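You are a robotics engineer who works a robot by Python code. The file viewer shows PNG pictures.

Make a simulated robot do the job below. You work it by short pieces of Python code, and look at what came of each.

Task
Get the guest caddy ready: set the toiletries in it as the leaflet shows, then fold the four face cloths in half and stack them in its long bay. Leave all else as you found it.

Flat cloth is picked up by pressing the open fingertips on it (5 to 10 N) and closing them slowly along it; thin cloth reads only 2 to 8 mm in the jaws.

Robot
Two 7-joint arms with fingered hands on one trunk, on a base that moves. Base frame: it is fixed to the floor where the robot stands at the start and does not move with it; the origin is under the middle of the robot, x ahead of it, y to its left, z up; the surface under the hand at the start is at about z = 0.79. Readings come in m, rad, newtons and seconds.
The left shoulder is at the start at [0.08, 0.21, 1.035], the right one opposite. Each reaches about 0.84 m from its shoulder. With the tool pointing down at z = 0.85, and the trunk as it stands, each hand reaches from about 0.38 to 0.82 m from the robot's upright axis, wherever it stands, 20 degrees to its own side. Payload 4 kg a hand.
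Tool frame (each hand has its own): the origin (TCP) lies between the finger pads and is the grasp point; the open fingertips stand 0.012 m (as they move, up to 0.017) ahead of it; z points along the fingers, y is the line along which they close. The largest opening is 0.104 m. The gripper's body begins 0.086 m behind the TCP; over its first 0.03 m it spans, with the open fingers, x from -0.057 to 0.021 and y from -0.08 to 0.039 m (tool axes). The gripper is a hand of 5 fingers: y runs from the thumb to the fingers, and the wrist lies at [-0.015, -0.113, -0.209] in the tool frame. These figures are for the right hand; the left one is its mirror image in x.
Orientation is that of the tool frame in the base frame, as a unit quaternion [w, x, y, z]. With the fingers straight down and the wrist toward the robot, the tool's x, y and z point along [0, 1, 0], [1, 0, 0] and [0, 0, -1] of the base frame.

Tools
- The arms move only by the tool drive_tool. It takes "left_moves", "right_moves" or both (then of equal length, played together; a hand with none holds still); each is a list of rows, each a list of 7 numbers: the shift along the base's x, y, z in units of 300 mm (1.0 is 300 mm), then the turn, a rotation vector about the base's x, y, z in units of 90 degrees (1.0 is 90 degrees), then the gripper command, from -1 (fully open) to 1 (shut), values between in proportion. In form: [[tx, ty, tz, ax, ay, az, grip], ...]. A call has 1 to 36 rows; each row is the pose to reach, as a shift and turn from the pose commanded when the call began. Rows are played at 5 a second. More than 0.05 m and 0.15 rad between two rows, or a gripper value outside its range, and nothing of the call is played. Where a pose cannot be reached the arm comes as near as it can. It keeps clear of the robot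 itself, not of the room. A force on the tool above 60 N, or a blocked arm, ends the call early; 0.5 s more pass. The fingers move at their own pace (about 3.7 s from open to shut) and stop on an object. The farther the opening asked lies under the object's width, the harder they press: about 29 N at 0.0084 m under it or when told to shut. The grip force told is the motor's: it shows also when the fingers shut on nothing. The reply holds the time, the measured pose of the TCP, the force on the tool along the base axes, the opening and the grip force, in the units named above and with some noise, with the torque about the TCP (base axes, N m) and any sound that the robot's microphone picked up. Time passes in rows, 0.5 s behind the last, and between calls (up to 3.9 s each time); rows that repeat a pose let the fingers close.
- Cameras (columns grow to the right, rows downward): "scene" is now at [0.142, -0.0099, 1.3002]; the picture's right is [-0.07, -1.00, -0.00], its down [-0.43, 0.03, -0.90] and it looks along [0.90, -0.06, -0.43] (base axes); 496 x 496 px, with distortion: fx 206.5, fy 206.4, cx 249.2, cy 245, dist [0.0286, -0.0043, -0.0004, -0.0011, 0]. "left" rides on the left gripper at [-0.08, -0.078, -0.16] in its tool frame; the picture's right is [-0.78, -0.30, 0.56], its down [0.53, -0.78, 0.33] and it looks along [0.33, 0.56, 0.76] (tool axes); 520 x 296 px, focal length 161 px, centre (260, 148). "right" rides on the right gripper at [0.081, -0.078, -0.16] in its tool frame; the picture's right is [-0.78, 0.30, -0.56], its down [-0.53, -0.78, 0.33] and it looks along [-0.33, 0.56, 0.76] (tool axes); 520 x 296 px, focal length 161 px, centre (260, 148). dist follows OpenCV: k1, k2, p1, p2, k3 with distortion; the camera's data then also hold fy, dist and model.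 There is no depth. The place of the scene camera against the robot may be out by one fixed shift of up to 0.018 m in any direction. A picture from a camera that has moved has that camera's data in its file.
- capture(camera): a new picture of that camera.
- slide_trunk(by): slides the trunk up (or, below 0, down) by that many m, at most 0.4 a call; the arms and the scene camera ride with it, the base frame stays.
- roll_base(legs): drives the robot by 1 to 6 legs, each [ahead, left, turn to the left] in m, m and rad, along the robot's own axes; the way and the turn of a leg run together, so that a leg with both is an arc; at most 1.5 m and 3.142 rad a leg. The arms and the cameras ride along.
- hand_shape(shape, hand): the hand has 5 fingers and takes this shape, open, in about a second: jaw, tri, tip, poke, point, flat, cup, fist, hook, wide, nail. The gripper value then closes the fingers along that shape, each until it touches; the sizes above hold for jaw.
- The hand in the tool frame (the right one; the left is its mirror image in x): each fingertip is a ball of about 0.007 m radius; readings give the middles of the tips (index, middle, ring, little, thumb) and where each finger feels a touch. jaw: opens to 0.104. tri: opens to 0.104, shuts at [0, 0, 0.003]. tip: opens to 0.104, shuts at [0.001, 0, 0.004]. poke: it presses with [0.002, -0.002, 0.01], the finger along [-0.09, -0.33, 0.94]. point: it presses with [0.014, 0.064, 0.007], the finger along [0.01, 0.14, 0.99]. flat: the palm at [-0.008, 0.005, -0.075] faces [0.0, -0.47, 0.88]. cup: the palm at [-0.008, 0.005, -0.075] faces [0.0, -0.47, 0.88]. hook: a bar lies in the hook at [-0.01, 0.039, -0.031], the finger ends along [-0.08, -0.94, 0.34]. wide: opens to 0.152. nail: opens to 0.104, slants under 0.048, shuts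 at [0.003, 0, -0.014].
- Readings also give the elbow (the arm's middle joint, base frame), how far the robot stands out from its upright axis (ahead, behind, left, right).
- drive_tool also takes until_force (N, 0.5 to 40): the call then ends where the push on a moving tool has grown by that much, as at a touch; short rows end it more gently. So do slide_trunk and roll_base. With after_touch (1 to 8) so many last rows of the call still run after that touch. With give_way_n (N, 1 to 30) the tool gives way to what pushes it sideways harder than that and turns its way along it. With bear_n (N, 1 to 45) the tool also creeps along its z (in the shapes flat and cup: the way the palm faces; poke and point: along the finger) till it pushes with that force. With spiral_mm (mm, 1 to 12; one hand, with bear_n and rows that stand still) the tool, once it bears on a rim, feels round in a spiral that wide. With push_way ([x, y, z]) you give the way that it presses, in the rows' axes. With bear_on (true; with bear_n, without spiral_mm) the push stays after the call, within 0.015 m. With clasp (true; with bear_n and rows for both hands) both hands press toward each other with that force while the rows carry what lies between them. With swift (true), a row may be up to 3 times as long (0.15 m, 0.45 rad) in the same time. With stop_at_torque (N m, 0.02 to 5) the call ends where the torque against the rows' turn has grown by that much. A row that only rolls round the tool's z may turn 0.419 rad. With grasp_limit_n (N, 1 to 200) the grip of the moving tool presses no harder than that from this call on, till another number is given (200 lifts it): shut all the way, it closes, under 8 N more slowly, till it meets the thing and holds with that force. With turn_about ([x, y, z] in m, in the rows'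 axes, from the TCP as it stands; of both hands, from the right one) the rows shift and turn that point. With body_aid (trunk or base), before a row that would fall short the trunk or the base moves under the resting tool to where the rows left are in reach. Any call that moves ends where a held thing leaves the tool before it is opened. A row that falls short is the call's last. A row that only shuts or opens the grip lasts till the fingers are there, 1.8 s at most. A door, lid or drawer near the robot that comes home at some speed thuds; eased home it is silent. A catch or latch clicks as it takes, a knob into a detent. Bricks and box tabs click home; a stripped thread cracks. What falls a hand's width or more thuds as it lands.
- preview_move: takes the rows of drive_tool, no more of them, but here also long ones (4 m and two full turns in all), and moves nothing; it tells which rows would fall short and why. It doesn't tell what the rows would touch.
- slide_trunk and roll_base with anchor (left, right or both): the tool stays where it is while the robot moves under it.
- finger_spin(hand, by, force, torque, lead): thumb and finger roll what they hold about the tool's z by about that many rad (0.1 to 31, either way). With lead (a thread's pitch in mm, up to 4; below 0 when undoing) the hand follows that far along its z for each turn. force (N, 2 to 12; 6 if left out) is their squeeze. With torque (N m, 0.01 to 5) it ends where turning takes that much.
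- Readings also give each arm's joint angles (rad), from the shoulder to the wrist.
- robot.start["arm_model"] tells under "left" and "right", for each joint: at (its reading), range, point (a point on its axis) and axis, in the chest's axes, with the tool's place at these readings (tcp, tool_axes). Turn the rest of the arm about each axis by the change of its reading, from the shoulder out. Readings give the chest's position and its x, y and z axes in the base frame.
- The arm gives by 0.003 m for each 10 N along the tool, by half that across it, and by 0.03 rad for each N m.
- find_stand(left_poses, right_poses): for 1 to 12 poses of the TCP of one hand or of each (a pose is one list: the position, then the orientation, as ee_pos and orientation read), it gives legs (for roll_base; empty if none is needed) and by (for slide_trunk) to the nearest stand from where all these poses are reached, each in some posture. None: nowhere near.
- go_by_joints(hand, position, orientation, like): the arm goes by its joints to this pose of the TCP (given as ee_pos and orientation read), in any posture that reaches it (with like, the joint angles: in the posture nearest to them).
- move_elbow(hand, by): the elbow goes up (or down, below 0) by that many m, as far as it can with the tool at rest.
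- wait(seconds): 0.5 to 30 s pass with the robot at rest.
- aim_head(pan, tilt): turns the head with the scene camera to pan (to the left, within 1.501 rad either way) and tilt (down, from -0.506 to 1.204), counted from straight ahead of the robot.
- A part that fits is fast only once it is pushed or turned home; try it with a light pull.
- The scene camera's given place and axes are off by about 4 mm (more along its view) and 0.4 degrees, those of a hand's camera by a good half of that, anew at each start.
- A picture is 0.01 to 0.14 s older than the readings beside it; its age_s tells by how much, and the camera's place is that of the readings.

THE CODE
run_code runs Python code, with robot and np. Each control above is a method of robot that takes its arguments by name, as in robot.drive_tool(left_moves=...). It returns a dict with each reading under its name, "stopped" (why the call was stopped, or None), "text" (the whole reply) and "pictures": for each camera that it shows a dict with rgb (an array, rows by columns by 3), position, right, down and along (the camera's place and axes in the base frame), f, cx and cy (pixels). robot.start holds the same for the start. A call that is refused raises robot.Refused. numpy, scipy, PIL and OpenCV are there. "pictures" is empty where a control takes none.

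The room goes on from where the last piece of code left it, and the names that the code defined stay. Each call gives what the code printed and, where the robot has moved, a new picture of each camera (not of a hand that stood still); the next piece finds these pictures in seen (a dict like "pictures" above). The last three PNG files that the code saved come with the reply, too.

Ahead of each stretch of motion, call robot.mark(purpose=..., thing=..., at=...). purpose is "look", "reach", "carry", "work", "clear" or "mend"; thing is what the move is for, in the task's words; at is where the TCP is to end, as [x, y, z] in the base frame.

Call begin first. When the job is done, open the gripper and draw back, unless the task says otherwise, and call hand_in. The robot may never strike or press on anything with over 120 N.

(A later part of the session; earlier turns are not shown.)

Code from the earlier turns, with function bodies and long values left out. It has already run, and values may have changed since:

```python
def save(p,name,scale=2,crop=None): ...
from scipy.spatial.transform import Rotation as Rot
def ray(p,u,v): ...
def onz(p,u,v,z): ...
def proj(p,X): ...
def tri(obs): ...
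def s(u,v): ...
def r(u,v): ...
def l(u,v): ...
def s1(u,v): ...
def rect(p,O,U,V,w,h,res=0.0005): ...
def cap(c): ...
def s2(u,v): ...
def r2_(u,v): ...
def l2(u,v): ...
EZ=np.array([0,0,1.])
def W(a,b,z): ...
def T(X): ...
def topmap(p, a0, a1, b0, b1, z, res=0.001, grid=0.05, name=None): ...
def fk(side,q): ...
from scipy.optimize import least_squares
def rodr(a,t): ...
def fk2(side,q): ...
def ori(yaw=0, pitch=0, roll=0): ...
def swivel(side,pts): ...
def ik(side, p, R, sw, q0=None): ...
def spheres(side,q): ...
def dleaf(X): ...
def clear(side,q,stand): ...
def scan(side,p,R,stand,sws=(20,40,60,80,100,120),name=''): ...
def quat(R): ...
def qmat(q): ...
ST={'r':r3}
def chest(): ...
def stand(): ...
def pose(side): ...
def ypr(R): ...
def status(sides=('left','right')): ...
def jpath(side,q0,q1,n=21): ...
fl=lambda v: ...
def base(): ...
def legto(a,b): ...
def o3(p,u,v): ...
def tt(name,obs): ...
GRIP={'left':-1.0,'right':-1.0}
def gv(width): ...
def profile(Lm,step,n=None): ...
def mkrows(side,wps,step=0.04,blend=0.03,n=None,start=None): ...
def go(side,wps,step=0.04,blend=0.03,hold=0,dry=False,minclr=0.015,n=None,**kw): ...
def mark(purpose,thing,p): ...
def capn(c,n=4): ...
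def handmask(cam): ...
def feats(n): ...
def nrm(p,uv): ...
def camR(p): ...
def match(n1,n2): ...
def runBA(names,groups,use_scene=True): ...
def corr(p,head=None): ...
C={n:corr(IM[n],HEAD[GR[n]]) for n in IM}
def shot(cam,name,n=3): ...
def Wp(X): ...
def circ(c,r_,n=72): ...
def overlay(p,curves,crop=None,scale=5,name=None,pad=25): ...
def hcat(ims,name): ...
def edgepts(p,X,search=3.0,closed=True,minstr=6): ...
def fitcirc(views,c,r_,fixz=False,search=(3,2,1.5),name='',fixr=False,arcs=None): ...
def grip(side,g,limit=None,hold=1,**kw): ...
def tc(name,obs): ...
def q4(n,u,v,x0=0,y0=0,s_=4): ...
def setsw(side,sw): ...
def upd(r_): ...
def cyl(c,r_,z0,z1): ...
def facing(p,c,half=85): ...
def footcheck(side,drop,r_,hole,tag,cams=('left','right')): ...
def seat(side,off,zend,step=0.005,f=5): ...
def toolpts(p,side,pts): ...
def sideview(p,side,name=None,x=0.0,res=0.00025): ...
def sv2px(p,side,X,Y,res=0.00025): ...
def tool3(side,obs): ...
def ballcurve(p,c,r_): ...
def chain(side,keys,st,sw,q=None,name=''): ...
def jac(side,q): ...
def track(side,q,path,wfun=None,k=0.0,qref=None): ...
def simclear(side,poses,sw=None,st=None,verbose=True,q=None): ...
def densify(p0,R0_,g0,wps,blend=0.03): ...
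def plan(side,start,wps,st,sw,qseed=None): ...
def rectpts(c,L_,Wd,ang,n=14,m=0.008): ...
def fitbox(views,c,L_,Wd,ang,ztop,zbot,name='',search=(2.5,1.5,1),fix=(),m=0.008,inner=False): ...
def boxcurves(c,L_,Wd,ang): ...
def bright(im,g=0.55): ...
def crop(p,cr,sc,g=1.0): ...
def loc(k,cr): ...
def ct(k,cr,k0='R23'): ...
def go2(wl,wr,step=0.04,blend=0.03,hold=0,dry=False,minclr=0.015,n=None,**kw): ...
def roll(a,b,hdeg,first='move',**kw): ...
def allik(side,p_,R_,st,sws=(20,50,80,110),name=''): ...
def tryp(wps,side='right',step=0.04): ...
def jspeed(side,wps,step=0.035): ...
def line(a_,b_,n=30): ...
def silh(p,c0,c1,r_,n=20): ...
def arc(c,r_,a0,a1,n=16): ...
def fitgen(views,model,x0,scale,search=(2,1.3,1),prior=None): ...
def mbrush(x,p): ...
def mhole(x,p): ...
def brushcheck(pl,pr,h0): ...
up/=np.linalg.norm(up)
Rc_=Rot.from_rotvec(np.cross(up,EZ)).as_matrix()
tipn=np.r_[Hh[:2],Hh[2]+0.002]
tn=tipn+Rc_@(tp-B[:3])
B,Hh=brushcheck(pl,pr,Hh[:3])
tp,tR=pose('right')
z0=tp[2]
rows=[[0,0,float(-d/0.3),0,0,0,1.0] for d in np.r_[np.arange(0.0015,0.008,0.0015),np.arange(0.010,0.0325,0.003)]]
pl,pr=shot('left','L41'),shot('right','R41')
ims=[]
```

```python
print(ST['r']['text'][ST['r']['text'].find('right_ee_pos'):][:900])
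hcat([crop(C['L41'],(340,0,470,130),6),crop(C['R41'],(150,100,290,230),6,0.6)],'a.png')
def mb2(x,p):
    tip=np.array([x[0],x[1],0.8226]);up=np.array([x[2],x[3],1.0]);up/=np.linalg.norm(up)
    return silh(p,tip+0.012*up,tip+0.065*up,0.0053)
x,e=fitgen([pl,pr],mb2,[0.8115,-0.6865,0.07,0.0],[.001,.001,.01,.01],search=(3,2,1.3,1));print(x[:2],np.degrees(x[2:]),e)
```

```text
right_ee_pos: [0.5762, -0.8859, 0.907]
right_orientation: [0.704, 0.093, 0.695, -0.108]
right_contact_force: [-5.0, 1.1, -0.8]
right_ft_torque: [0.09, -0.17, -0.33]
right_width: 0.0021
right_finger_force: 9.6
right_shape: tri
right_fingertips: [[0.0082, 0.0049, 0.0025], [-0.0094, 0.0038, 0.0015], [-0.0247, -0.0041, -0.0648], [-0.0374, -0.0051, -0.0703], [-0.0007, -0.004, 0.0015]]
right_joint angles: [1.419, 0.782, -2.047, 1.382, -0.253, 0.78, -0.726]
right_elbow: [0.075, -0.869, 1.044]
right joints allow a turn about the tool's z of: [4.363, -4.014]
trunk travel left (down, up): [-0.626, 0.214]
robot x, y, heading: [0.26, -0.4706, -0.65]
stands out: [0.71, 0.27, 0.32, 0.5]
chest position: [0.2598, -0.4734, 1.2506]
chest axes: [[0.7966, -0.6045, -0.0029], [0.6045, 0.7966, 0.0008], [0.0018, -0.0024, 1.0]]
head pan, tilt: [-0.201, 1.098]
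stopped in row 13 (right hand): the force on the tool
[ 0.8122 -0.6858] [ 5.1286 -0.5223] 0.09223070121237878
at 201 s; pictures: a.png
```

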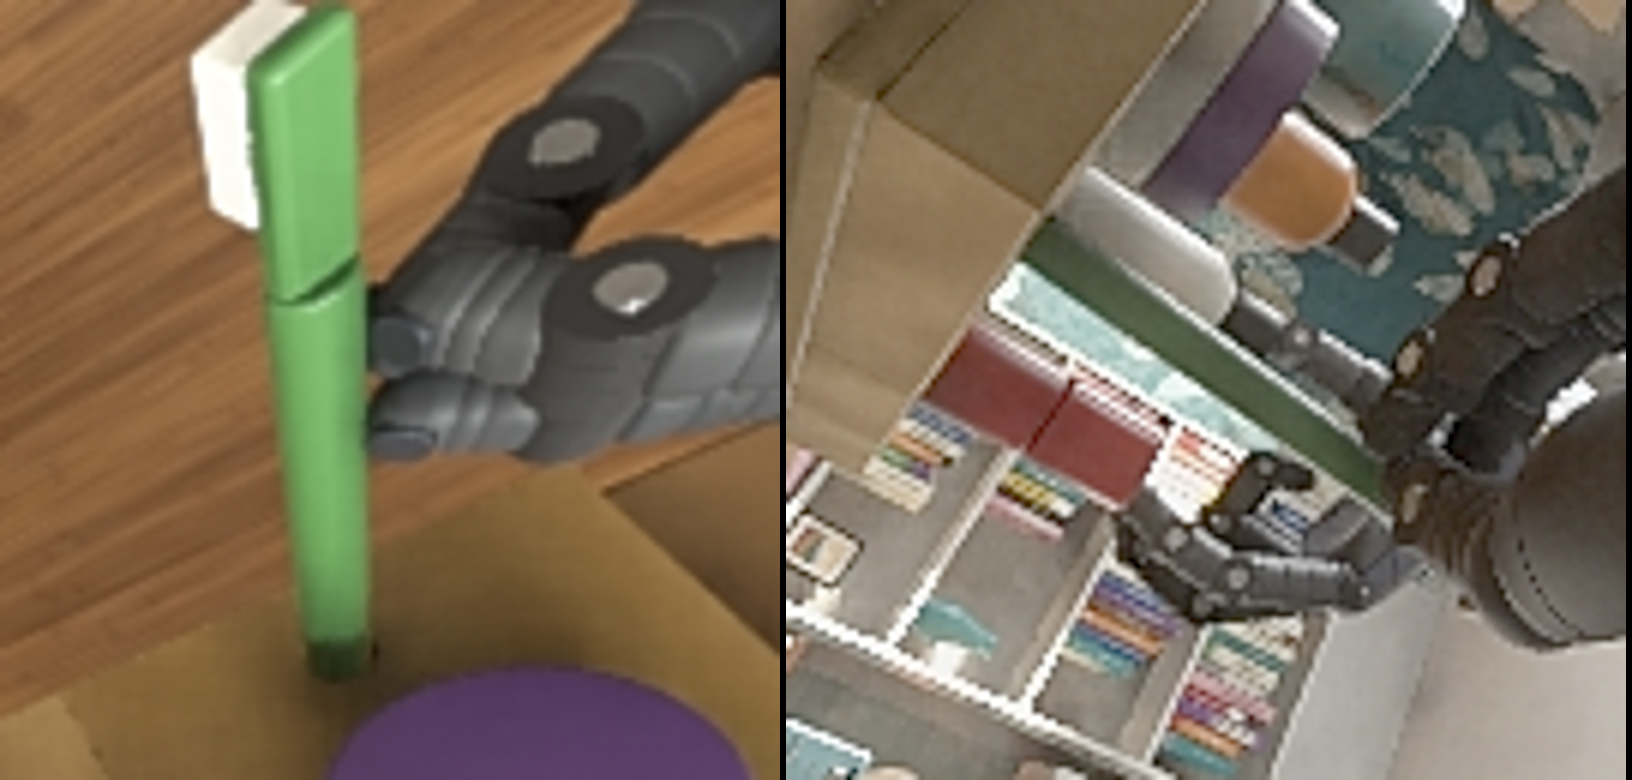

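```python
def onaxis(p,u,v,c0,up):
    o,d=ray(p,u,v);o=T(o);d=T(d);A=np.stack([up,-d],1);s_=np.linalg.lstsq(A,o-c0,rcond=None)[0];return c0+s_[0]*up,np.linalg.norm(A@s_-(o-c0))
up=np.array([x[2],x[3],1.]);up/=np.linalg.norm(up);c0=np.array([x[0],x[1],0.8226])
cur=[circ(c0+up*(z-0.8226),0.0053,16) for z in (0.917,0.927,0.960)]
a1=overlay(C['L41'],cur,crop=(365,0,425,70),scale=12)
s_=C['L39']['raw']['state'];t39=np.array([0.8101,-0.6864,0.8278]);u39=np.array([0.008,-0.015,1.0])
a2=overlay(C['L39'],[circ(t39+u39*0.130,0.0053,16),circ(t39+u39*0.106,0.0053,16)],crop=(380,0,440,70),scale=12)
hcat([a1,a2],'a.png')
S=shot('scene','S41');crop(S,(235,170,300,235),14).save('b.png')
```

```text
at 201 s; pictures: a.png, b.png
```

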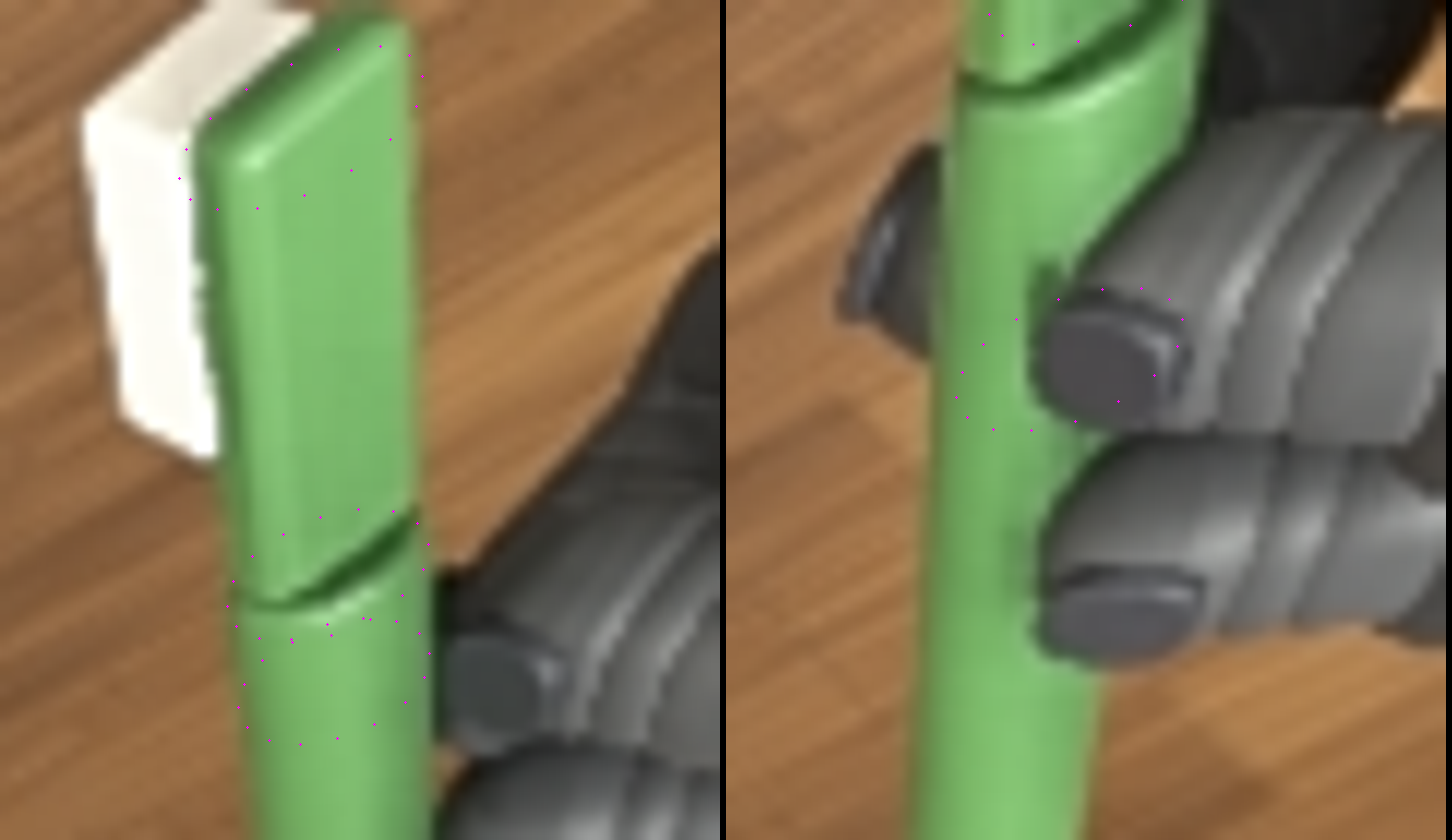

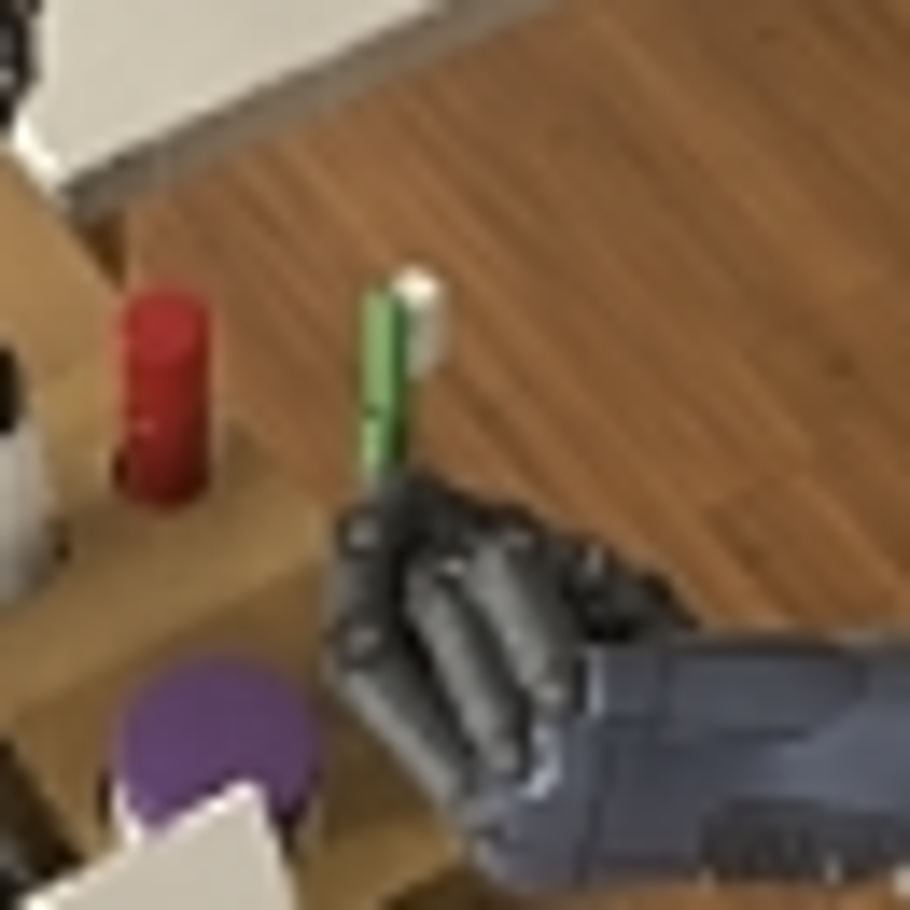

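```python
tp,tR=pose('right')
mark('clear','toothbrush',(0.765,-0.71,0.95))
rr=go('right',[((0.77,tp[1],tp[2]+0.005),tR,None),((0.76,-0.72,0.955),ori(85,0,-90),gv(0.04))],step=0.02,blend=0.015)
pl,pr=shot('left','L42'),shot('right','R42')
x,e=fitgen([pl,pr],mb2,[0.812,-0.686,0.06,-0.01],[.001,.001,.01,.01],search=(4,2,1.3,1));print(x[:2],np.degrees(x[2:]),e)
up=np.array([x[2],x[3],1.]);up/=np.linalg.norm(up);c0=np.array([x[0],x[1],0.8226])
cur=[circ(c0+up*(z-0.8226),0.0053,16) for z in (0.8226,0.927,0.960)]
hcat([overlay(pl,cur,scale=6,pad=14),overlay(pr,cur,scale=7,pad=14)],'a.png')
```

```text
sim right sw end 78 min clr 0.084 palm (row 3/7), end clr 0.091, err 0.000 q end [ 1.66  0.92 -2.14  1.61 -0.22  0.72 -0.66]
t 203.1 stand [  0.383  -0.38    1.251 -20.693] stopped None
  right [ 0.7597 -0.7203  0.9555] ypr [ 84.7   0.  -90.1] w 0.0398 ff 0.1 F [-3.6  0.1 -1.3] sw 78 clr 0.089 palm q [ 1.67  0.92 -2.14  1.63 -0.22  0.71 -0.66]
[ 0.8123 -0.6857] [ 4.0921 -3.0362] 0.11504744783504241
at 203 s; pictures: scene, right, a.png
```

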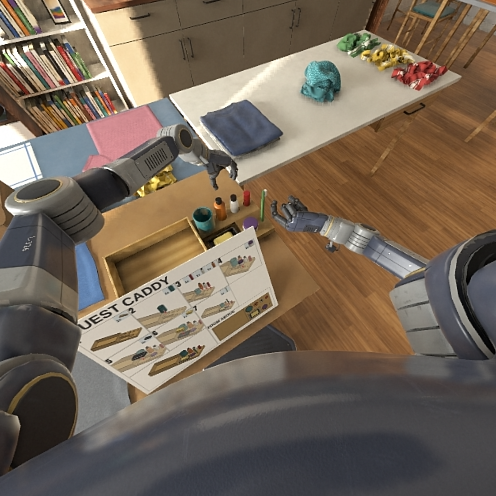

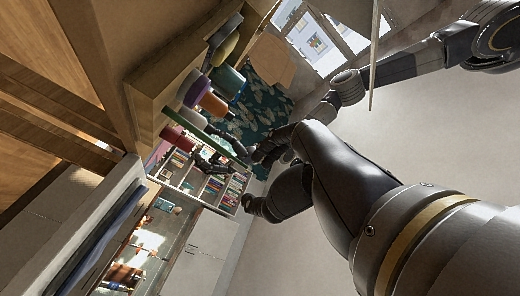

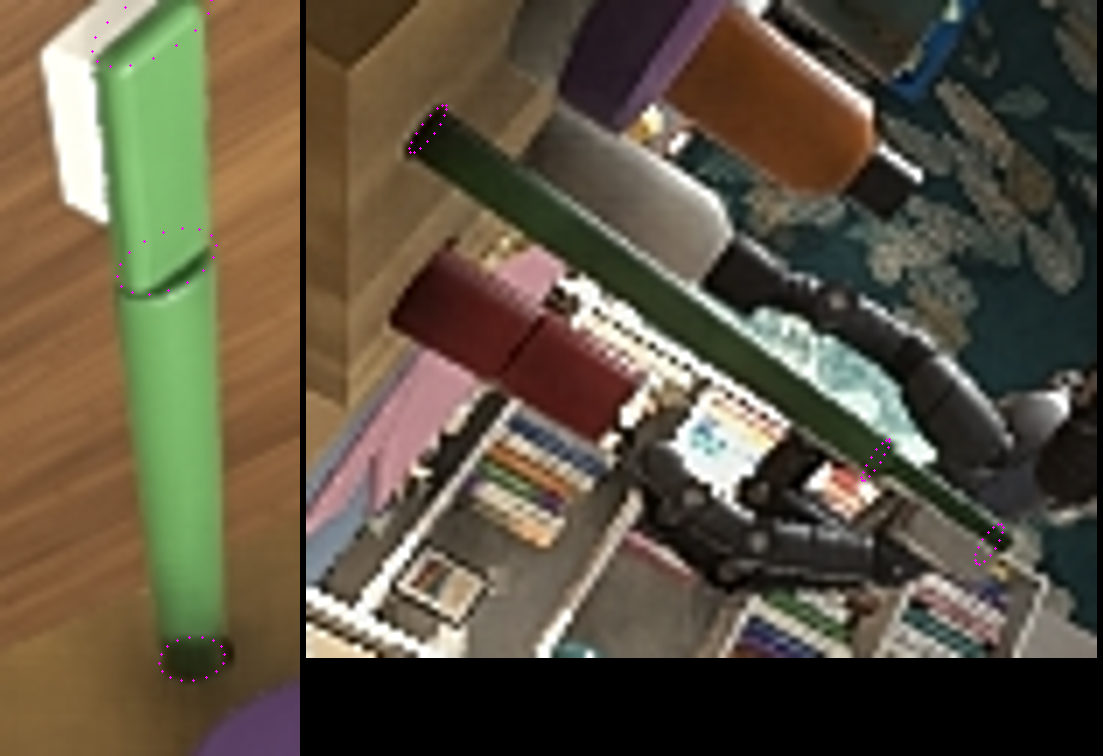

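```python
bay,E=fitbox([C['R28']],(0.856,-0.3135),0.296,0.192,np.radians(90.5),0.845,0.79,name='bay outer',inner=True,fix=('z',),search=(2,1.2))
topmap(C['R28'],0.73,0.98,-0.50,-0.13,0.845,res=0.0003,grid=0.02,name='a.png')
def Rl(side,yaw,pitch,roll=0):
    m=1 if side=='right' else -1
    return Rot.from_euler('y',-pitch,degrees=True).as_matrix()@ori(m*yaw,0,m*roll)
for st in [(0.40,-0.316,1.30,0),(0.40,-0.316,1.38,0),(0.40,-0.25,1.38,0)]:
    print(st)
    for sd,b in (('left',-0.221),('right',-0.411)):
        scan(sd,(0.78,b,0.90),Rl(sd,20,-22),st,name='touch',sws=(60,80,100,120))
        scan(sd,(0.885,b,0.815),Rl(sd,20,-15),st,name='end',sws=(60,80,100,120))
for st in [(0.40,-0.05,1.38,0),(0.40,0.01,1.38,0),(0.40,0.01,1.33,0)]:
    print(st)
    for sd,b in (('left',0.106),('right',-0.084)):
        scan(sd,(0.967,b,0.803),Rl(sd,0,0,10),st,name='blue',sws=(60,80,100,120))
```

```text
bay outer  c [ 0.8572 -0.312 ] L 0.2937 W 0.1904 ang 90.1 ztop 0.8450 n 56 med 0.10
(0.4, -0.316, 1.3, 0)
touch        l 60:+37c 80:+37c 100:+37c 120:+37c q4=1.81
end          l 60:+42f 80:+61f 100:+79f 120:+86w q4=1.32
touch        r 60:+22f 80:+37c 100:+37c 120:+37c q4=1.82
end          r 60:-4f 80:+32f 100:+63f 120:+86w q4=1.32
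(0.4, -0.316, 1.38, 0)
touch        l 60:+37c 80:+37c 100:+37c 120:+37c q4=1.62
end          l 60:+40f 80:+60f 100:+78f 120:+86w q4=1.05
touch        r 60:+37c 80:+37c 100:+37c 120:+37c q4=1.62
end          r 60:+13f 80:+43f 100:+71f 120:+87w q4=1.05
(0.4, -0.25, 1.38, 0)
touch        l 60:+37c 80:+37c 100:+37c 120:+37c q4=1.55
end          l 60:+53f 80:+71f 100:+84f 120:+86w q4=0.97
touch        r 60:+37c 80:+37c 100:+37c 120:+37c q4=1.64
end          r 60:+5f 80:+32f 100:+61f 120:+82f q4=1.07
(0.4, -0.05, 1.38, 0)
blue         l 60:+251c 80:+251c 100:+251c 120:+251c q4=0.85
blue         r 60:+11f 80:+38f 100:+64f 120:+81f q4=0.74
(0.4, 0.01, 1.38, 0)
blue         l 60:+251c 80:+251c 100:+251c 120:+251c q4=0.82
blue         r 60:+1f 80:+30f 100:+58f 120:+78f q4=0.82
(0.4, 0.01, 1.33, 0)
blue         l 60:+251c 80:+251c 100:+251c 120:+251c q4=1.04
blue         r 60:-22f 80:+17f 100:+54f 120:+80f q4=1.04
at 203 s; pictures: a.png
```

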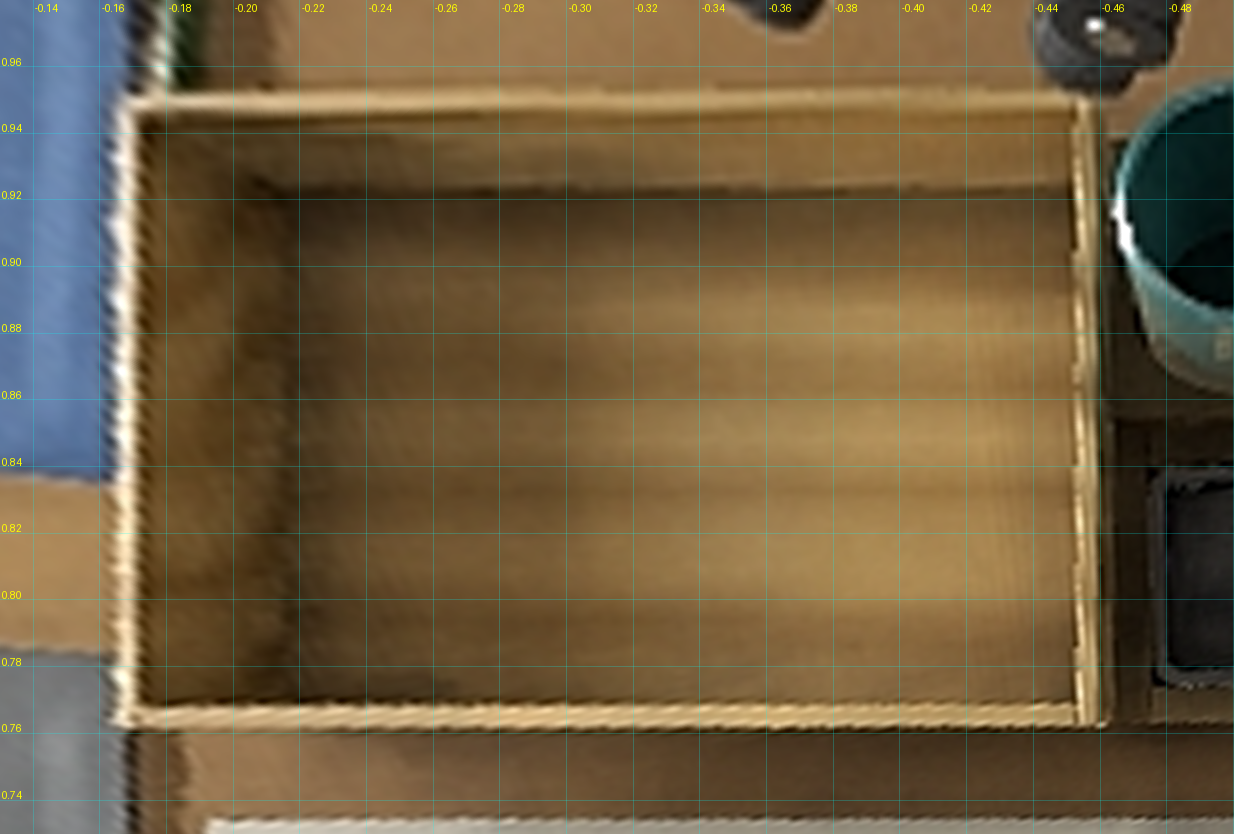

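```python
hcat([topmap(C['L28'],0.81,1.13,-0.15,0.17,0.793,res=0.0005,grid=0.02),topmap(C['R35'],0.81,1.13,-0.15,0.17,0.793,res=0.0005,grid=0.02)],'a.png')
def fromstand(p_,R_,s1,s0=None):
    s0=s0 or stand();R1=Rot.from_euler('z',s1[3],degrees=True).as_matrix();R0_=Rot.from_euler('z',s0[3],degrees=True).as_matrix()
    return R0_@R1.T@(np.array(p_)-np.array(s1[:3]))+np.array(s0[:3]),R0_@R1.T@R_
SB=(0.40,-0.05,1.38,0)
pL_,RL_=fromstand((0.967,0.115,1.16),Rl('left',0,0,10),SB);pR_,RR_=fromstand((0.967,-0.10,1.16),Rl('right',0,0,10),SB);print(pL_,pR_)
for mid in ((ori(55,0,-80),ori(35,0,-15)),(ori(50,0,-75),ori(15,0,-30))):
    wr=[((0.79,-0.77,1.03),mid[0],None),((0.85,-0.72,1.06),mid[1],None),(pR_,RR_,gv(0.05))]
    jspeed('right',wr,0.04)
    go2([((0.98,-0.60,0.99),ori(-70),None),(pL_,RL_,gv(0.05))],wr,dry=True)
```

```text
[ 0.9718 -0.426   1.0306] [ 0.8959 -0.6272  1.0306]
24 max dq/row [0.12 0.09 0.07 0.1  0.19 0.22 0.2 ] end [ 0.52  1.5  -1.56  1.59  0.97 -1.16  1.24] min q7 -0.64 (np.float64(0.09255611947403283), 'palm')
  sim left sw end 106 min clr 0.095 upper (row 0/24), end clr 0.170, err 0.000 q end [ 0.81  1.74 -1.79  1.66  1.25 -0.82  1.1 ]
  sim right sw end 87 min clr 0.093 palm (row 0/24), end clr 0.140, err 0.000 q end [ 0.52  1.5  -1.56  1.59  0.97 -1.16  1.24]
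  preview: 24 rows every row is in reach
left fingertips at the last pose, as now bent (base frame): [[0.834, -0.714, 1.028], [0.844, -0.701, 1.025], [0.826, -0.653, 1.08], [0.833, -0.642, 1.085], [0.781, -0.662, 1.028]]
right fingertips at the last pose, as now bent (base frame): [[0.708, -0.864, 1.028], [0.698, -0.878, 1.025], [0.655, -0.879, 1.081], [0.647, -0.888, 1.085], [0.659, -0.838, 1.027]]
  NOT MOVED
22 max dq/row [0.14 0.04 0.13 0.1  0.08 0.23 0.1 ] end [ 0.29  0.93 -0.86  1.59  0.45 -1.56  0.78] min q7 -0.64 (np.float64(0.04382494597454081), 'cam')
  sim left sw end 106 min clr 0.095 upper (row 0/22), end clr 0.170, err 0.000 q end [ 0.81  1.74 -1.8   1.66  1.25 -0.82  1.1 ]
  sim right sw end 37 min clr 0.044 cam (row 10/22), end clr 0.116, err 0.000 q end [ 0.29  0.93 -0.86  1.59  0.45 -1.56  0.78]
  preview: 22 rows every row is in reach
left fingertips at the last pose, as now bent (base frame): [[0.834, -0.714, 1.028], [0.844, -0.701, 1.025], [0.826, -0.653, 1.08], [0.833, -0.642, 1.085], [0.781, -0.662, 1.028]]
right fingertips at the last pose, as now bent (base frame): [[0.708, -0.864, 1.028], [0.698, -0.878, 1.025], [0.655, -0.879, 1.081], [0.647, -0.888, 1.085], [0.659, -0.838, 1.027]]
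  NOT MOVED
at 203 s; pictures: scene, a.png
```

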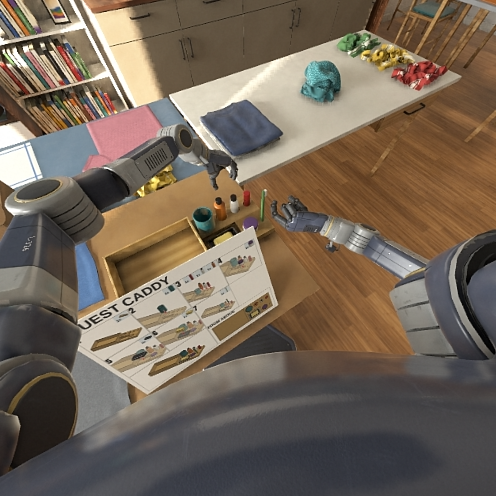

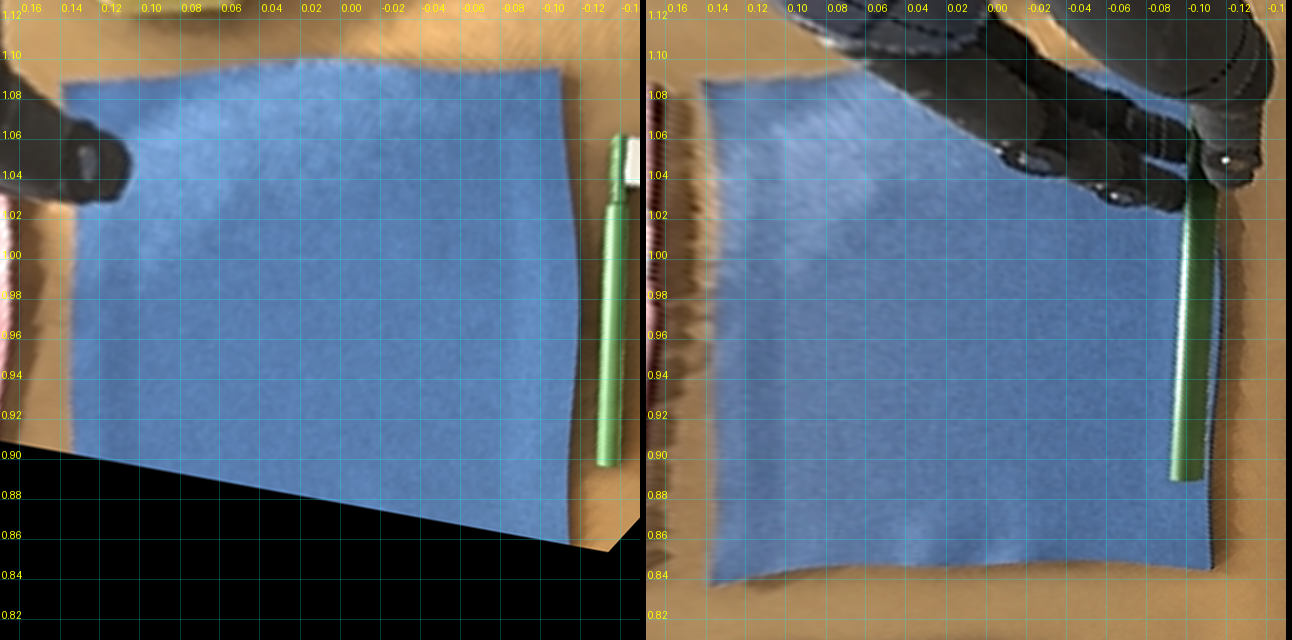

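```python
import inspect
status()
print(pL_, pR_, SB)
```

```text
t 203.1 stand [  0.383  -0.38    1.251 -20.693] stopped None
  left [ 0.9779 -0.6303  0.9002] ypr [-80.2   0.3   0. ] w 0.0582 ff 0.0 F [-0.1  0.4 -0.5] sw 85 clr 0.093 upper q [ 0.1   1.3  -1.57  0.67  1.78 -0.79 -0.64]
  right [ 0.7597 -0.7203  0.9555] ypr [ 84.7   0.  -90.1] w 0.0398 ff 0.1 F [-3.6  0.1 -1.3] sw 78 clr 0.089 palm q [ 1.67  0.92 -2.14  1.63 -0.22  0.71 -0.66]
[ 0.9718 -0.426   1.0306] [ 0.8959 -0.6272  1.0306] (0.4, -0.05, 1.38, 0)
at 203 s; pictures: none, as the robot has not moved
```

```python
mark('reach','blue face cloth',(0.967,0.105,0.83))
rr=go2([((0.98,-0.60,0.99),ori(-70),None),(pL_,RL_,gv(0.05))], [((0.79,-0.77,1.03),ori(55,0,-80),None),((0.85,-0.72,1.06),ori(35,0,-15),None),(pR_,RR_,gv(0.05))], grasp_limit_n=200)
```

```text
sim left sw end 106 min clr 0.095 upper (row 0/24), end clr 0.170, err 0.000 q end [ 0.81  1.74 -1.79  1.66  1.25 -0.82  1.1 ]
  sim right sw end 87 min clr 0.093 palm (row 0/24), end clr 0.140, err 0.000 q end [ 0.52  1.5  -1.56  1.59  0.97 -1.16  1.24]
t 209.0 stand [  0.384  -0.379   1.25  -20.693] stopped None
  left [ 0.9722 -0.4253  1.0306] ypr [-20.8   0.1 -10.3] w 0.0499 ff 0.0 F [-0.5 -1.1 -1.4] sw 106 clr 0.170 upper q [ 0.83  1.74 -1.79  1.67  1.24 -0.81  1.1 ]
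  right [ 0.8959 -0.6271  1.0299] ypr [-20.4   0.3  10. ] w 0.0489 ff 0.0 F [-1.7 -0.6 -1.1] sw 83 clr 0.139 thumb q [ 0.52  1.46 -1.52  1.61  0.93 -1.19  1.22]
at 209 s; pictures: scene, right, left
```

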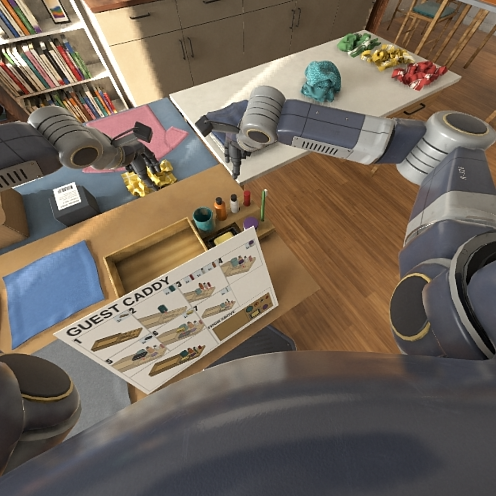

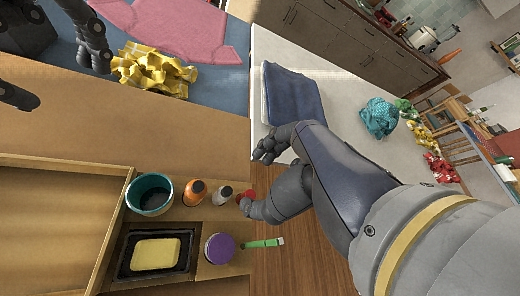

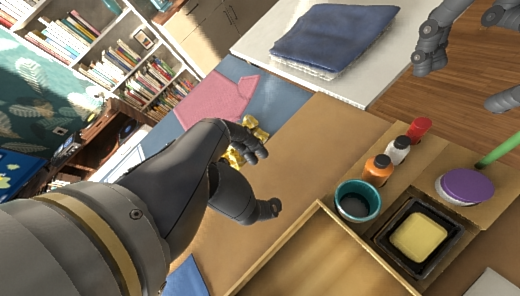

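```python
mark('reach','blue face cloth',(0.967,0.115,1.16))
upd(robot.slide_trunk(by=0.13));status()
rr=roll(0.40,-0.05,0)
r=ST['r']
for k in r:
    if 'tip' in k: print(k,r[k])
```

```text
t 211.2 stand [  0.385  -0.379   1.38  -20.693] stopped None
  left [ 0.9717 -0.4264  1.1597] ypr [-20.8   0.  -10.3] w 0.0499 ff 0.0 F [-2.4  0.2 -0.7] sw 106 clr 0.243 thumb q [ 0.83  1.74 -1.79  1.67  1.24 -0.82  1.11]
  right [ 0.896  -0.6276  1.1595] ypr [-20.4   0.3  10. ] w 0.0489 ff 0.0 F [ 0.1 -1.1 -1.5] sw 84 clr 0.184 thumb q [ 0.52  1.46 -1.52  1.61  0.93 -1.19  1.22]
t 215.4 stand [ 0.403 -0.048  1.379 -0.873] stopped None
  left [0.9713 0.1067 1.1604] ypr [ -1.    0.1 -10.3] w 0.0499 ff 0.1 F [ 0.  -0.5 -0.7] sw 99 clr 0.341 thumb q [ 0.84  1.66 -1.71  1.67  1.2  -0.9   1.07]
  right [ 0.9684 -0.1083  1.1603] ypr [-0.5  0.2 10. ] w 0.0489 ff 0.1 F [-0.6 -1.9 -1.9] sw 84 clr 0.211 elbow q [ 0.52  1.46 -1.52  1.61  0.94 -1.2   1.22]
left_fingertips [[-0.0083, 0.0321, 0.0046], [0.0096, 0.0318, 0.0034], [0.0248, -0.0069, -0.0553], [0.038, -0.0083, -0.0616], [0.0001, -0.0329, 0.0028]]
right_fingertips [[0.0098, 0.0314, 0.0046], [-0.0095, 0.0317, 0.0037], [-0.0248, -0.0069, -0.0552], [-0.0367, -0.0082, -0.0618], [0.0004, -0.0331, 0.0038]]
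at 215 s; pictures: scene, right, left
```

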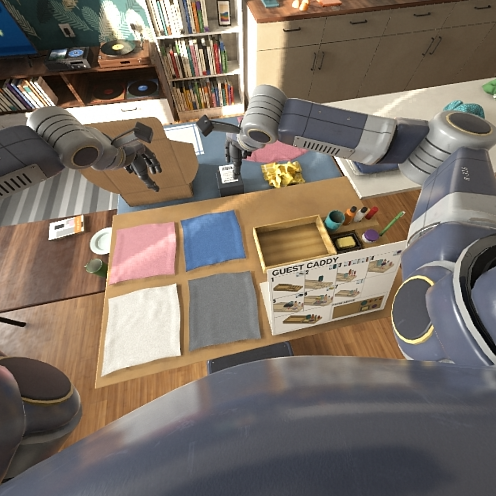

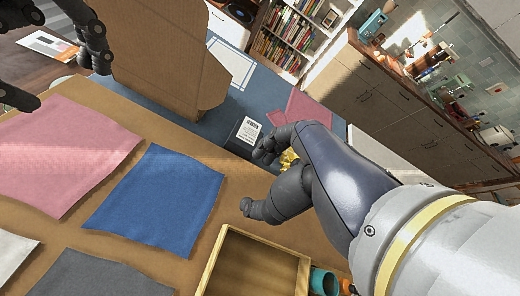

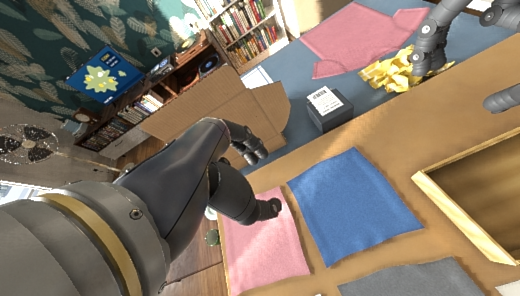

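```python
shot('scene','sB');shot('right','rB');shot('left','lB')
i1=topmap(C['sB'],0.50,1.15,-0.25,0.48,0.791,res=0.001,name='m1.png')
i2=topmap(C['rB'],0.72,1.15,-0.25,0.48,0.791,res=0.001,name='m2.png')
i3=topmap(C['lB'],0.72,1.15,-0.25,0.48,0.791,res=0.001,name='m3.png')
```

```text
at 215 s; pictures: m1.png, m2.png, m3.png
```

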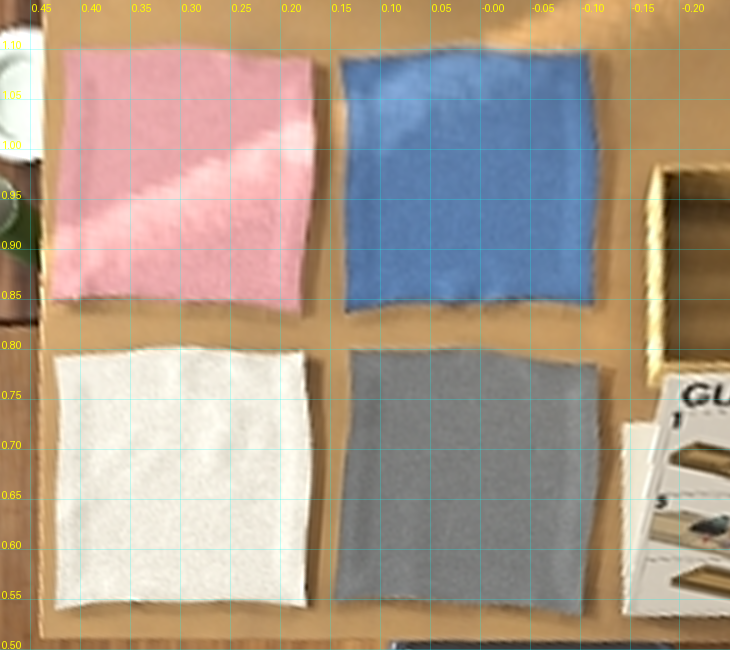

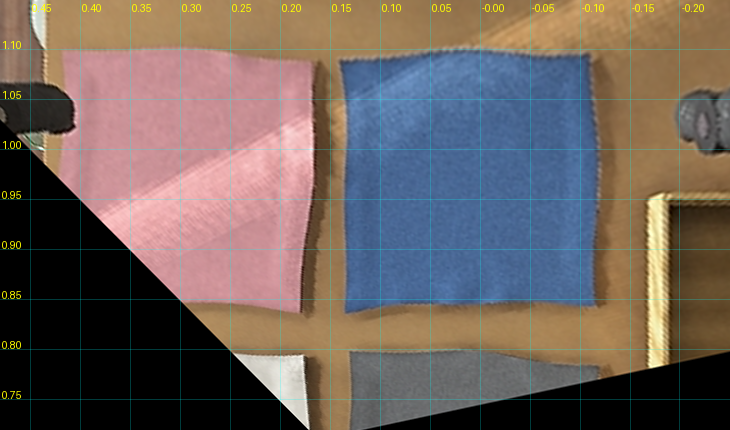

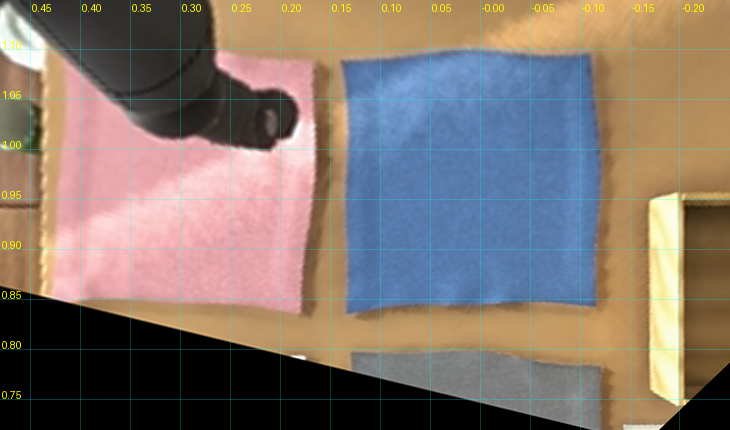

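```python
RLp=Rl('left',0,1.5,10);RRp=Rl('right',0,1.5,10)
pl=np.array([0.965,0.103,0.82]);pr=np.array([0.969,-0.087,0.82])
go2([(pl,RLp,gv(0.055))],[(pr,RRp,gv(0.055))],dry=True)
```

```text
sim left sw end 87 min clr 0.237 cam (row 8/11), end clr 0.241, err 0.000 q end [ 0.66  0.88 -1.97  0.99  0.31 -0.39  1.37]
  sim right sw end 80 min clr 0.043 fore (row 10/11), end clr 0.043, err 0.000 q end [ 0.25  0.83 -1.78  0.85  0.26 -0.52  1.51]
  preview: 11 rows every row is in reach
left fingertips at the last pose, as now bent (base frame): [[0.982, -0.193, 0.818], [0.988, -0.176, 0.815], [0.956, -0.14, 0.87], [0.959, -0.127, 0.873], [0.923, -0.166, 0.816]]
right fingertips at the last pose, as now bent (base frame): [[0.937, -0.358, 0.818], [0.933, -0.375, 0.815], [0.887, -0.388, 0.87], [0.882, -0.4, 0.874], [0.873, -0.348, 0.816]]
  NOT MOVED
at 215 s; pictures: scene
```

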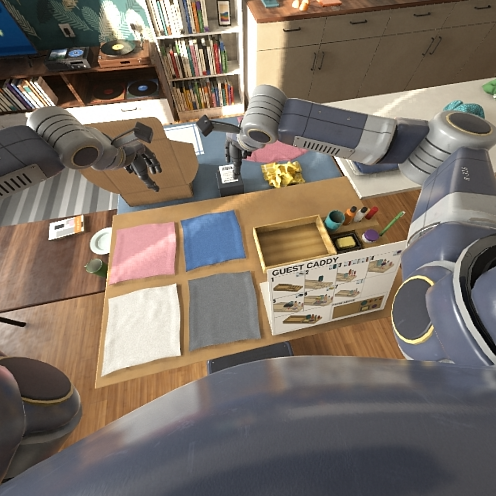

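```python
st=stand();sws=(60,70,80,90,100,110,120,130)
scan('right',(0.969,-0.087,0.803),RRp,st,sws,'pinch')
scan('left',(0.965,0.103,0.803),RLp,st,sws,'pinch')
SL=(0.40,-0.316,1.38,0)
for side,b in (('right',-0.407),('left',-0.217)):
    for (a,z,pt) in ((0.80,0.97,-22),(0.78,0.90,-22),(0.83,0.86,-18),(0.88,0.815,-15),(0.90,0.83,-15)):
        scan(side,(a,b,z),Rl(side,20,pt),SL,sws,'lay %.2f %.2f'%(a,z))
```

```text
pinch        r 60:+7f 70:+21f 80:+35f 90:+49f 100:+61f 110:+70f 120:+78f 130:+83f q4=0.76
pinch        l 60:+245c 70:+245c 80:+245c 90:+245c 100:+245c 110:+245c 120:+245c 130:+245c q4=0.91
lay 0.80 0.97 r 60:+63t 70:+63t 80:+63t 90:+63t 100:+63t 110:+63t 120:+63t 130:+63t q4=1.72
lay 0.78 0.90 r 60:+37c 70:+37c 80:+37c 90:+37c 100:+37c 110:+37c 120:+37c 130:+37c q4=1.62
lay 0.83 0.86 r 60:+23f 70:+36f 80:+49w 90:+48w 100:+47w 110:+46w 120:+46w 130:+46w q4=1.38
lay 0.88 0.81 r 60:+11f 70:+26f 80:+41f 90:+55f 100:+68f 110:+78f 120:+81w 130:+81w q4=1.07
lay 0.90 0.83 r 60:+25f 70:+42f 80:+59f 90:+73f 100:+87f 110:+97f 120:+101w 130:+100w q4=1.04
lay 0.80 0.97 l 60:+63t 70:+63t 80:+63t 90:+63t 100:+63t 110:+63t 120:+63t 130:+63t q4=1.73
lay 0.78 0.90 l 60:+37c 70:+37c 80:+37c 90:+37c 100:+37c 110:+37c 120:+37c 130:+37c q4=1.62
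lay 0.83 0.86 l 60:+37f 70:+46f 80:+49w 90:+48w 100:+47w 110:+46w 120:+46w 130:+46w q4=1.39
lay 0.88 0.81 l 60:+38f 70:+48f 80:+58f 90:+67f 100:+75f 110:+80f 120:+81w 130:+81w q4=1.07
lay 0.90 0.83 l 60:+53f 70:+65f 80:+75f 90:+85f 100:+94f 110:+100f 120:+101w 130:+100w q4=1.04
at 215 s; pictures: none, as the robot has not moved
```

```python
mark('reach','blue face cloth',(0.969,-0.087,0.812))
setsw('right',114)
pl=np.array([0.965,0.104,0.815]);pr=np.array([0.969,-0.088,0.815])
rr=go2([(pl,RLp,gv(0.055))],[(pr,RRp,gv(0.055))],step=0.04)
```

```text
t 216.7 stand [ 0.403 -0.047  1.378 -0.868] stopped None
  right [ 0.9682 -0.1073  1.1603] ypr [-0.6  0.2 10. ] w 0.0489 ff 0.1 F [ 1.  -1.7 -2.2] sw 114 clr 0.238 thumb q [ 0.47  1.84 -1.89  1.61  1.2  -0.86  1.43]
  sim left sw end 87 min clr 0.238 cam (row 8/11), end clr 0.243, err 0.000 q end [ 0.65  0.87 -1.96  0.97  0.3  -0.38  1.36]
  sim right sw end 105 min clr 0.071 fore (row 10/11), end clr 0.071, err 0.000 q end [ 0.16  0.99 -2.13  0.82  0.33 -0.45  1.87]
t 219.4 stand [ 0.403 -0.048  1.378 -0.873] stopped None
  left [0.9645 0.1039 0.815 ] ypr [ 0.1  1.3 -9.9] w 0.0541 ff 0.0 F [ 0.8 -1.4  1.6] sw 85 clr 0.243 cam q [ 0.66  0.86 -1.96  0.98  0.3  -0.39  1.35]
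  right [ 0.9685 -0.0883  0.8148] ypr [ 0.2  1.5 10.1] w 0.0533 ff 0.1 F [ 0.9 -1.8 -2.4] sw 104 clr 0.072 fore q [ 0.17  0.99 -2.12  0.84  0.32 -0.46  1.86]
at 219 s; pictures: scene, right, left
```

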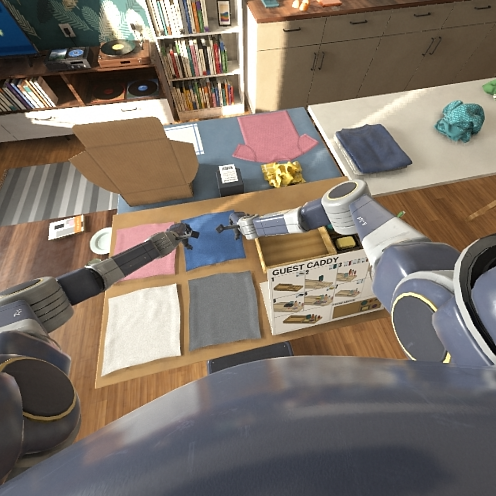

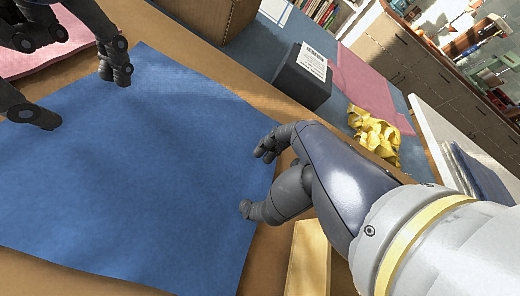

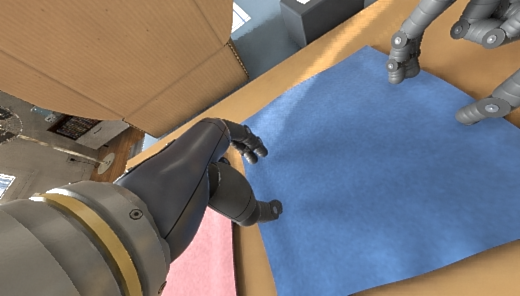

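```python
def touches():
    r=ST['r']
    for k in r:
        if 'touch' in k or 'feel' in k: print('  ',k,r[k])
def pinch(w0=0.055,nb=6,nc=12,nh=2,f=7):
    g0=gv(w0);gs=[g0]*nb+list(np.linspace(g0,1,nc+1)[1:])+[1.0]*nh
    rows=[[0,0,0,0,0,0,float(g)] for g in gs]
    rr=upd(robot.drive_tool(left_moves=rows,right_moves=rows,bear_n=f));GRIP['left']=GRIP['right']=1.0
    status();touches();return rr
mark('work','blue face cloth',(0.969,-0.087,0.805))
rr=pinch()
print(rr['text'])
```

```text
t 227.2 stand [ 0.402 -0.047  1.378 -0.855] stopped None
  left [0.9677 0.103  0.8035] ypr [ 0.2  1.9 -9.9] w 0.0057 ff 28.9 F [ 2.9 -0.5  7.1] sw 84 clr 0.246 cam q [ 0.63  0.83 -1.92  0.91  0.27 -0.36  1.35]
  right [ 0.9732 -0.0842  0.8031] ypr [ 0.3  2.1 10.1] w 0.0114 ff 29.1 F [4.2 1.3 9.6] sw 102 clr 0.063 fore q [ 0.13  0.94 -2.08  0.75  0.29 -0.42  1.86]
clock: 227.2
left_ee_pos: [0.9571, -0.1761, 0.8035]
left_orientation: [0.065, 0.798, 0.596, -0.059]
left_contact_force: [2.6, -1.3, 7.1]
left_mean force: [1.51, -1.31, 5.8]
left_ft_torque: [0.1, -0.4, 0.24]
left_width: 0.0057
left_finger_force: 28.9
left_shape: tri
left_fingertips: [[-0.0096, 0.0087, 0.0029], [0.0062, 0.0098, 0.0028], [0.0248, -0.0039, -0.0653], [0.037, -0.0049, -0.0712], [-0.0027, -0.0039, 0.001]]
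left_joint angles: [0.627, 0.829, -1.918, 0.911, 0.271, -0.356, 1.349]
left_elbow: [0.716, 0.107, 1.18]
right_ee_pos: [0.9092, -0.3571, 0.8031]
right_orientation: [-0.038, 0.795, 0.599, 0.081]
right_contact_force: [4.4, 0.1, 9.6]
right_mean force: [1.83, -1.92, 5.69]
right_ft_torque: [0.04, -0.4, 0.16]
right_width: 0.0114
right_finger_force: 29.1
right_shape: tri
right_fingertips: [[0.0076, 0.0129, 0.0045], [-0.0097, 0.0131, 0.0022], [-0.0248, -0.0037, -0.0663], [-0.0373, -0.0049, -0.0704], [-0.0005, -0.0027, 0.0001]]
right_joint angles: [0.126, 0.944, -2.079, 0.747, 0.291, -0.424, 1.857]
right_elbow: [0.602, -0.503, 1.21]
left joints allow a turn about the tool's z of: [1.047, -1.571]
right joints allow a turn about the tool's z of: [1.047, -1.047]
trunk travel left (down, up): [-0.754, 0.086]
robot x, y, heading: [0.3682, -0.1581, -0.307]
stands out: [0.63, 0.27, 0.42, 0.33]
chest position: [0.3719, -0.1591, 1.378]
chest axes: [[0.9545, -0.2983, -0.0021], [0.2983, 0.9545, -0.0008], [0.0023, 0.0002, 1.0]]
head pan, tilt: [-0.201, 1.098]
at 227 s; pictures: scene, right, left
```

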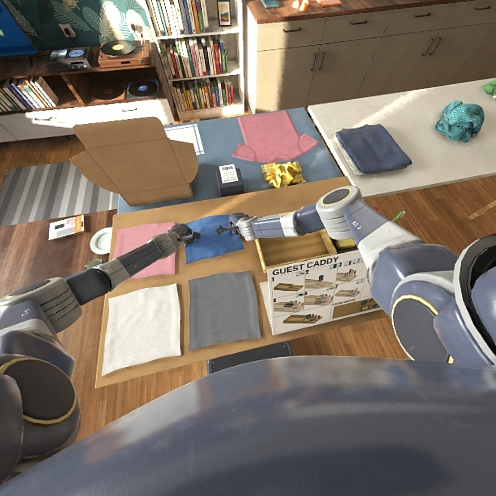

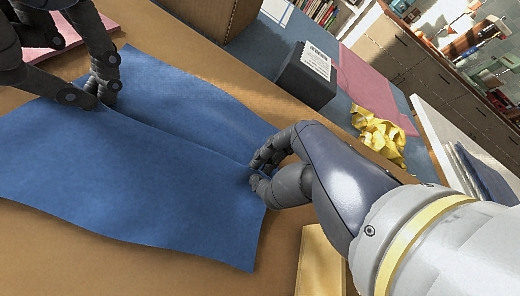

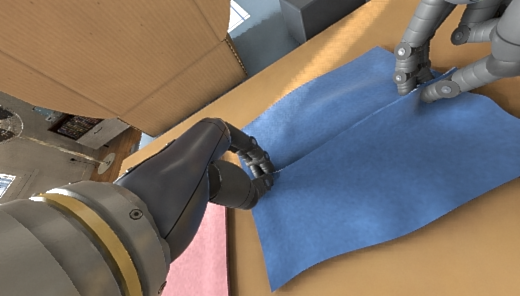

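```python
shot('right','rP');shot('left','lP')
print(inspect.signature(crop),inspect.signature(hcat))
a1=crop(C['rP'],(200,110,320,230),5);a2=crop(C['rP'],(40,40,160,160),5)
b1=crop(C['lP'],(200,110,320,230),5);b2=crop(C['lP'],(370,30,490,150),5)
hcat([a1,b2],'c1.png');hcat([b1,a2],'c2.png')
i2=topmap(C['rP'],0.80,1.15,-0.2,0.2,0.795,res=0.0007);i3=topmap(C['lP'],0.80,1.15,-0.2,0.2,0.795,res=0.0007);hcat([i2,i3],'c3.png')
```

```text
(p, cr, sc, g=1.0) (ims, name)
at 227 s; pictures: c1.png, c2.png, c3.png
```

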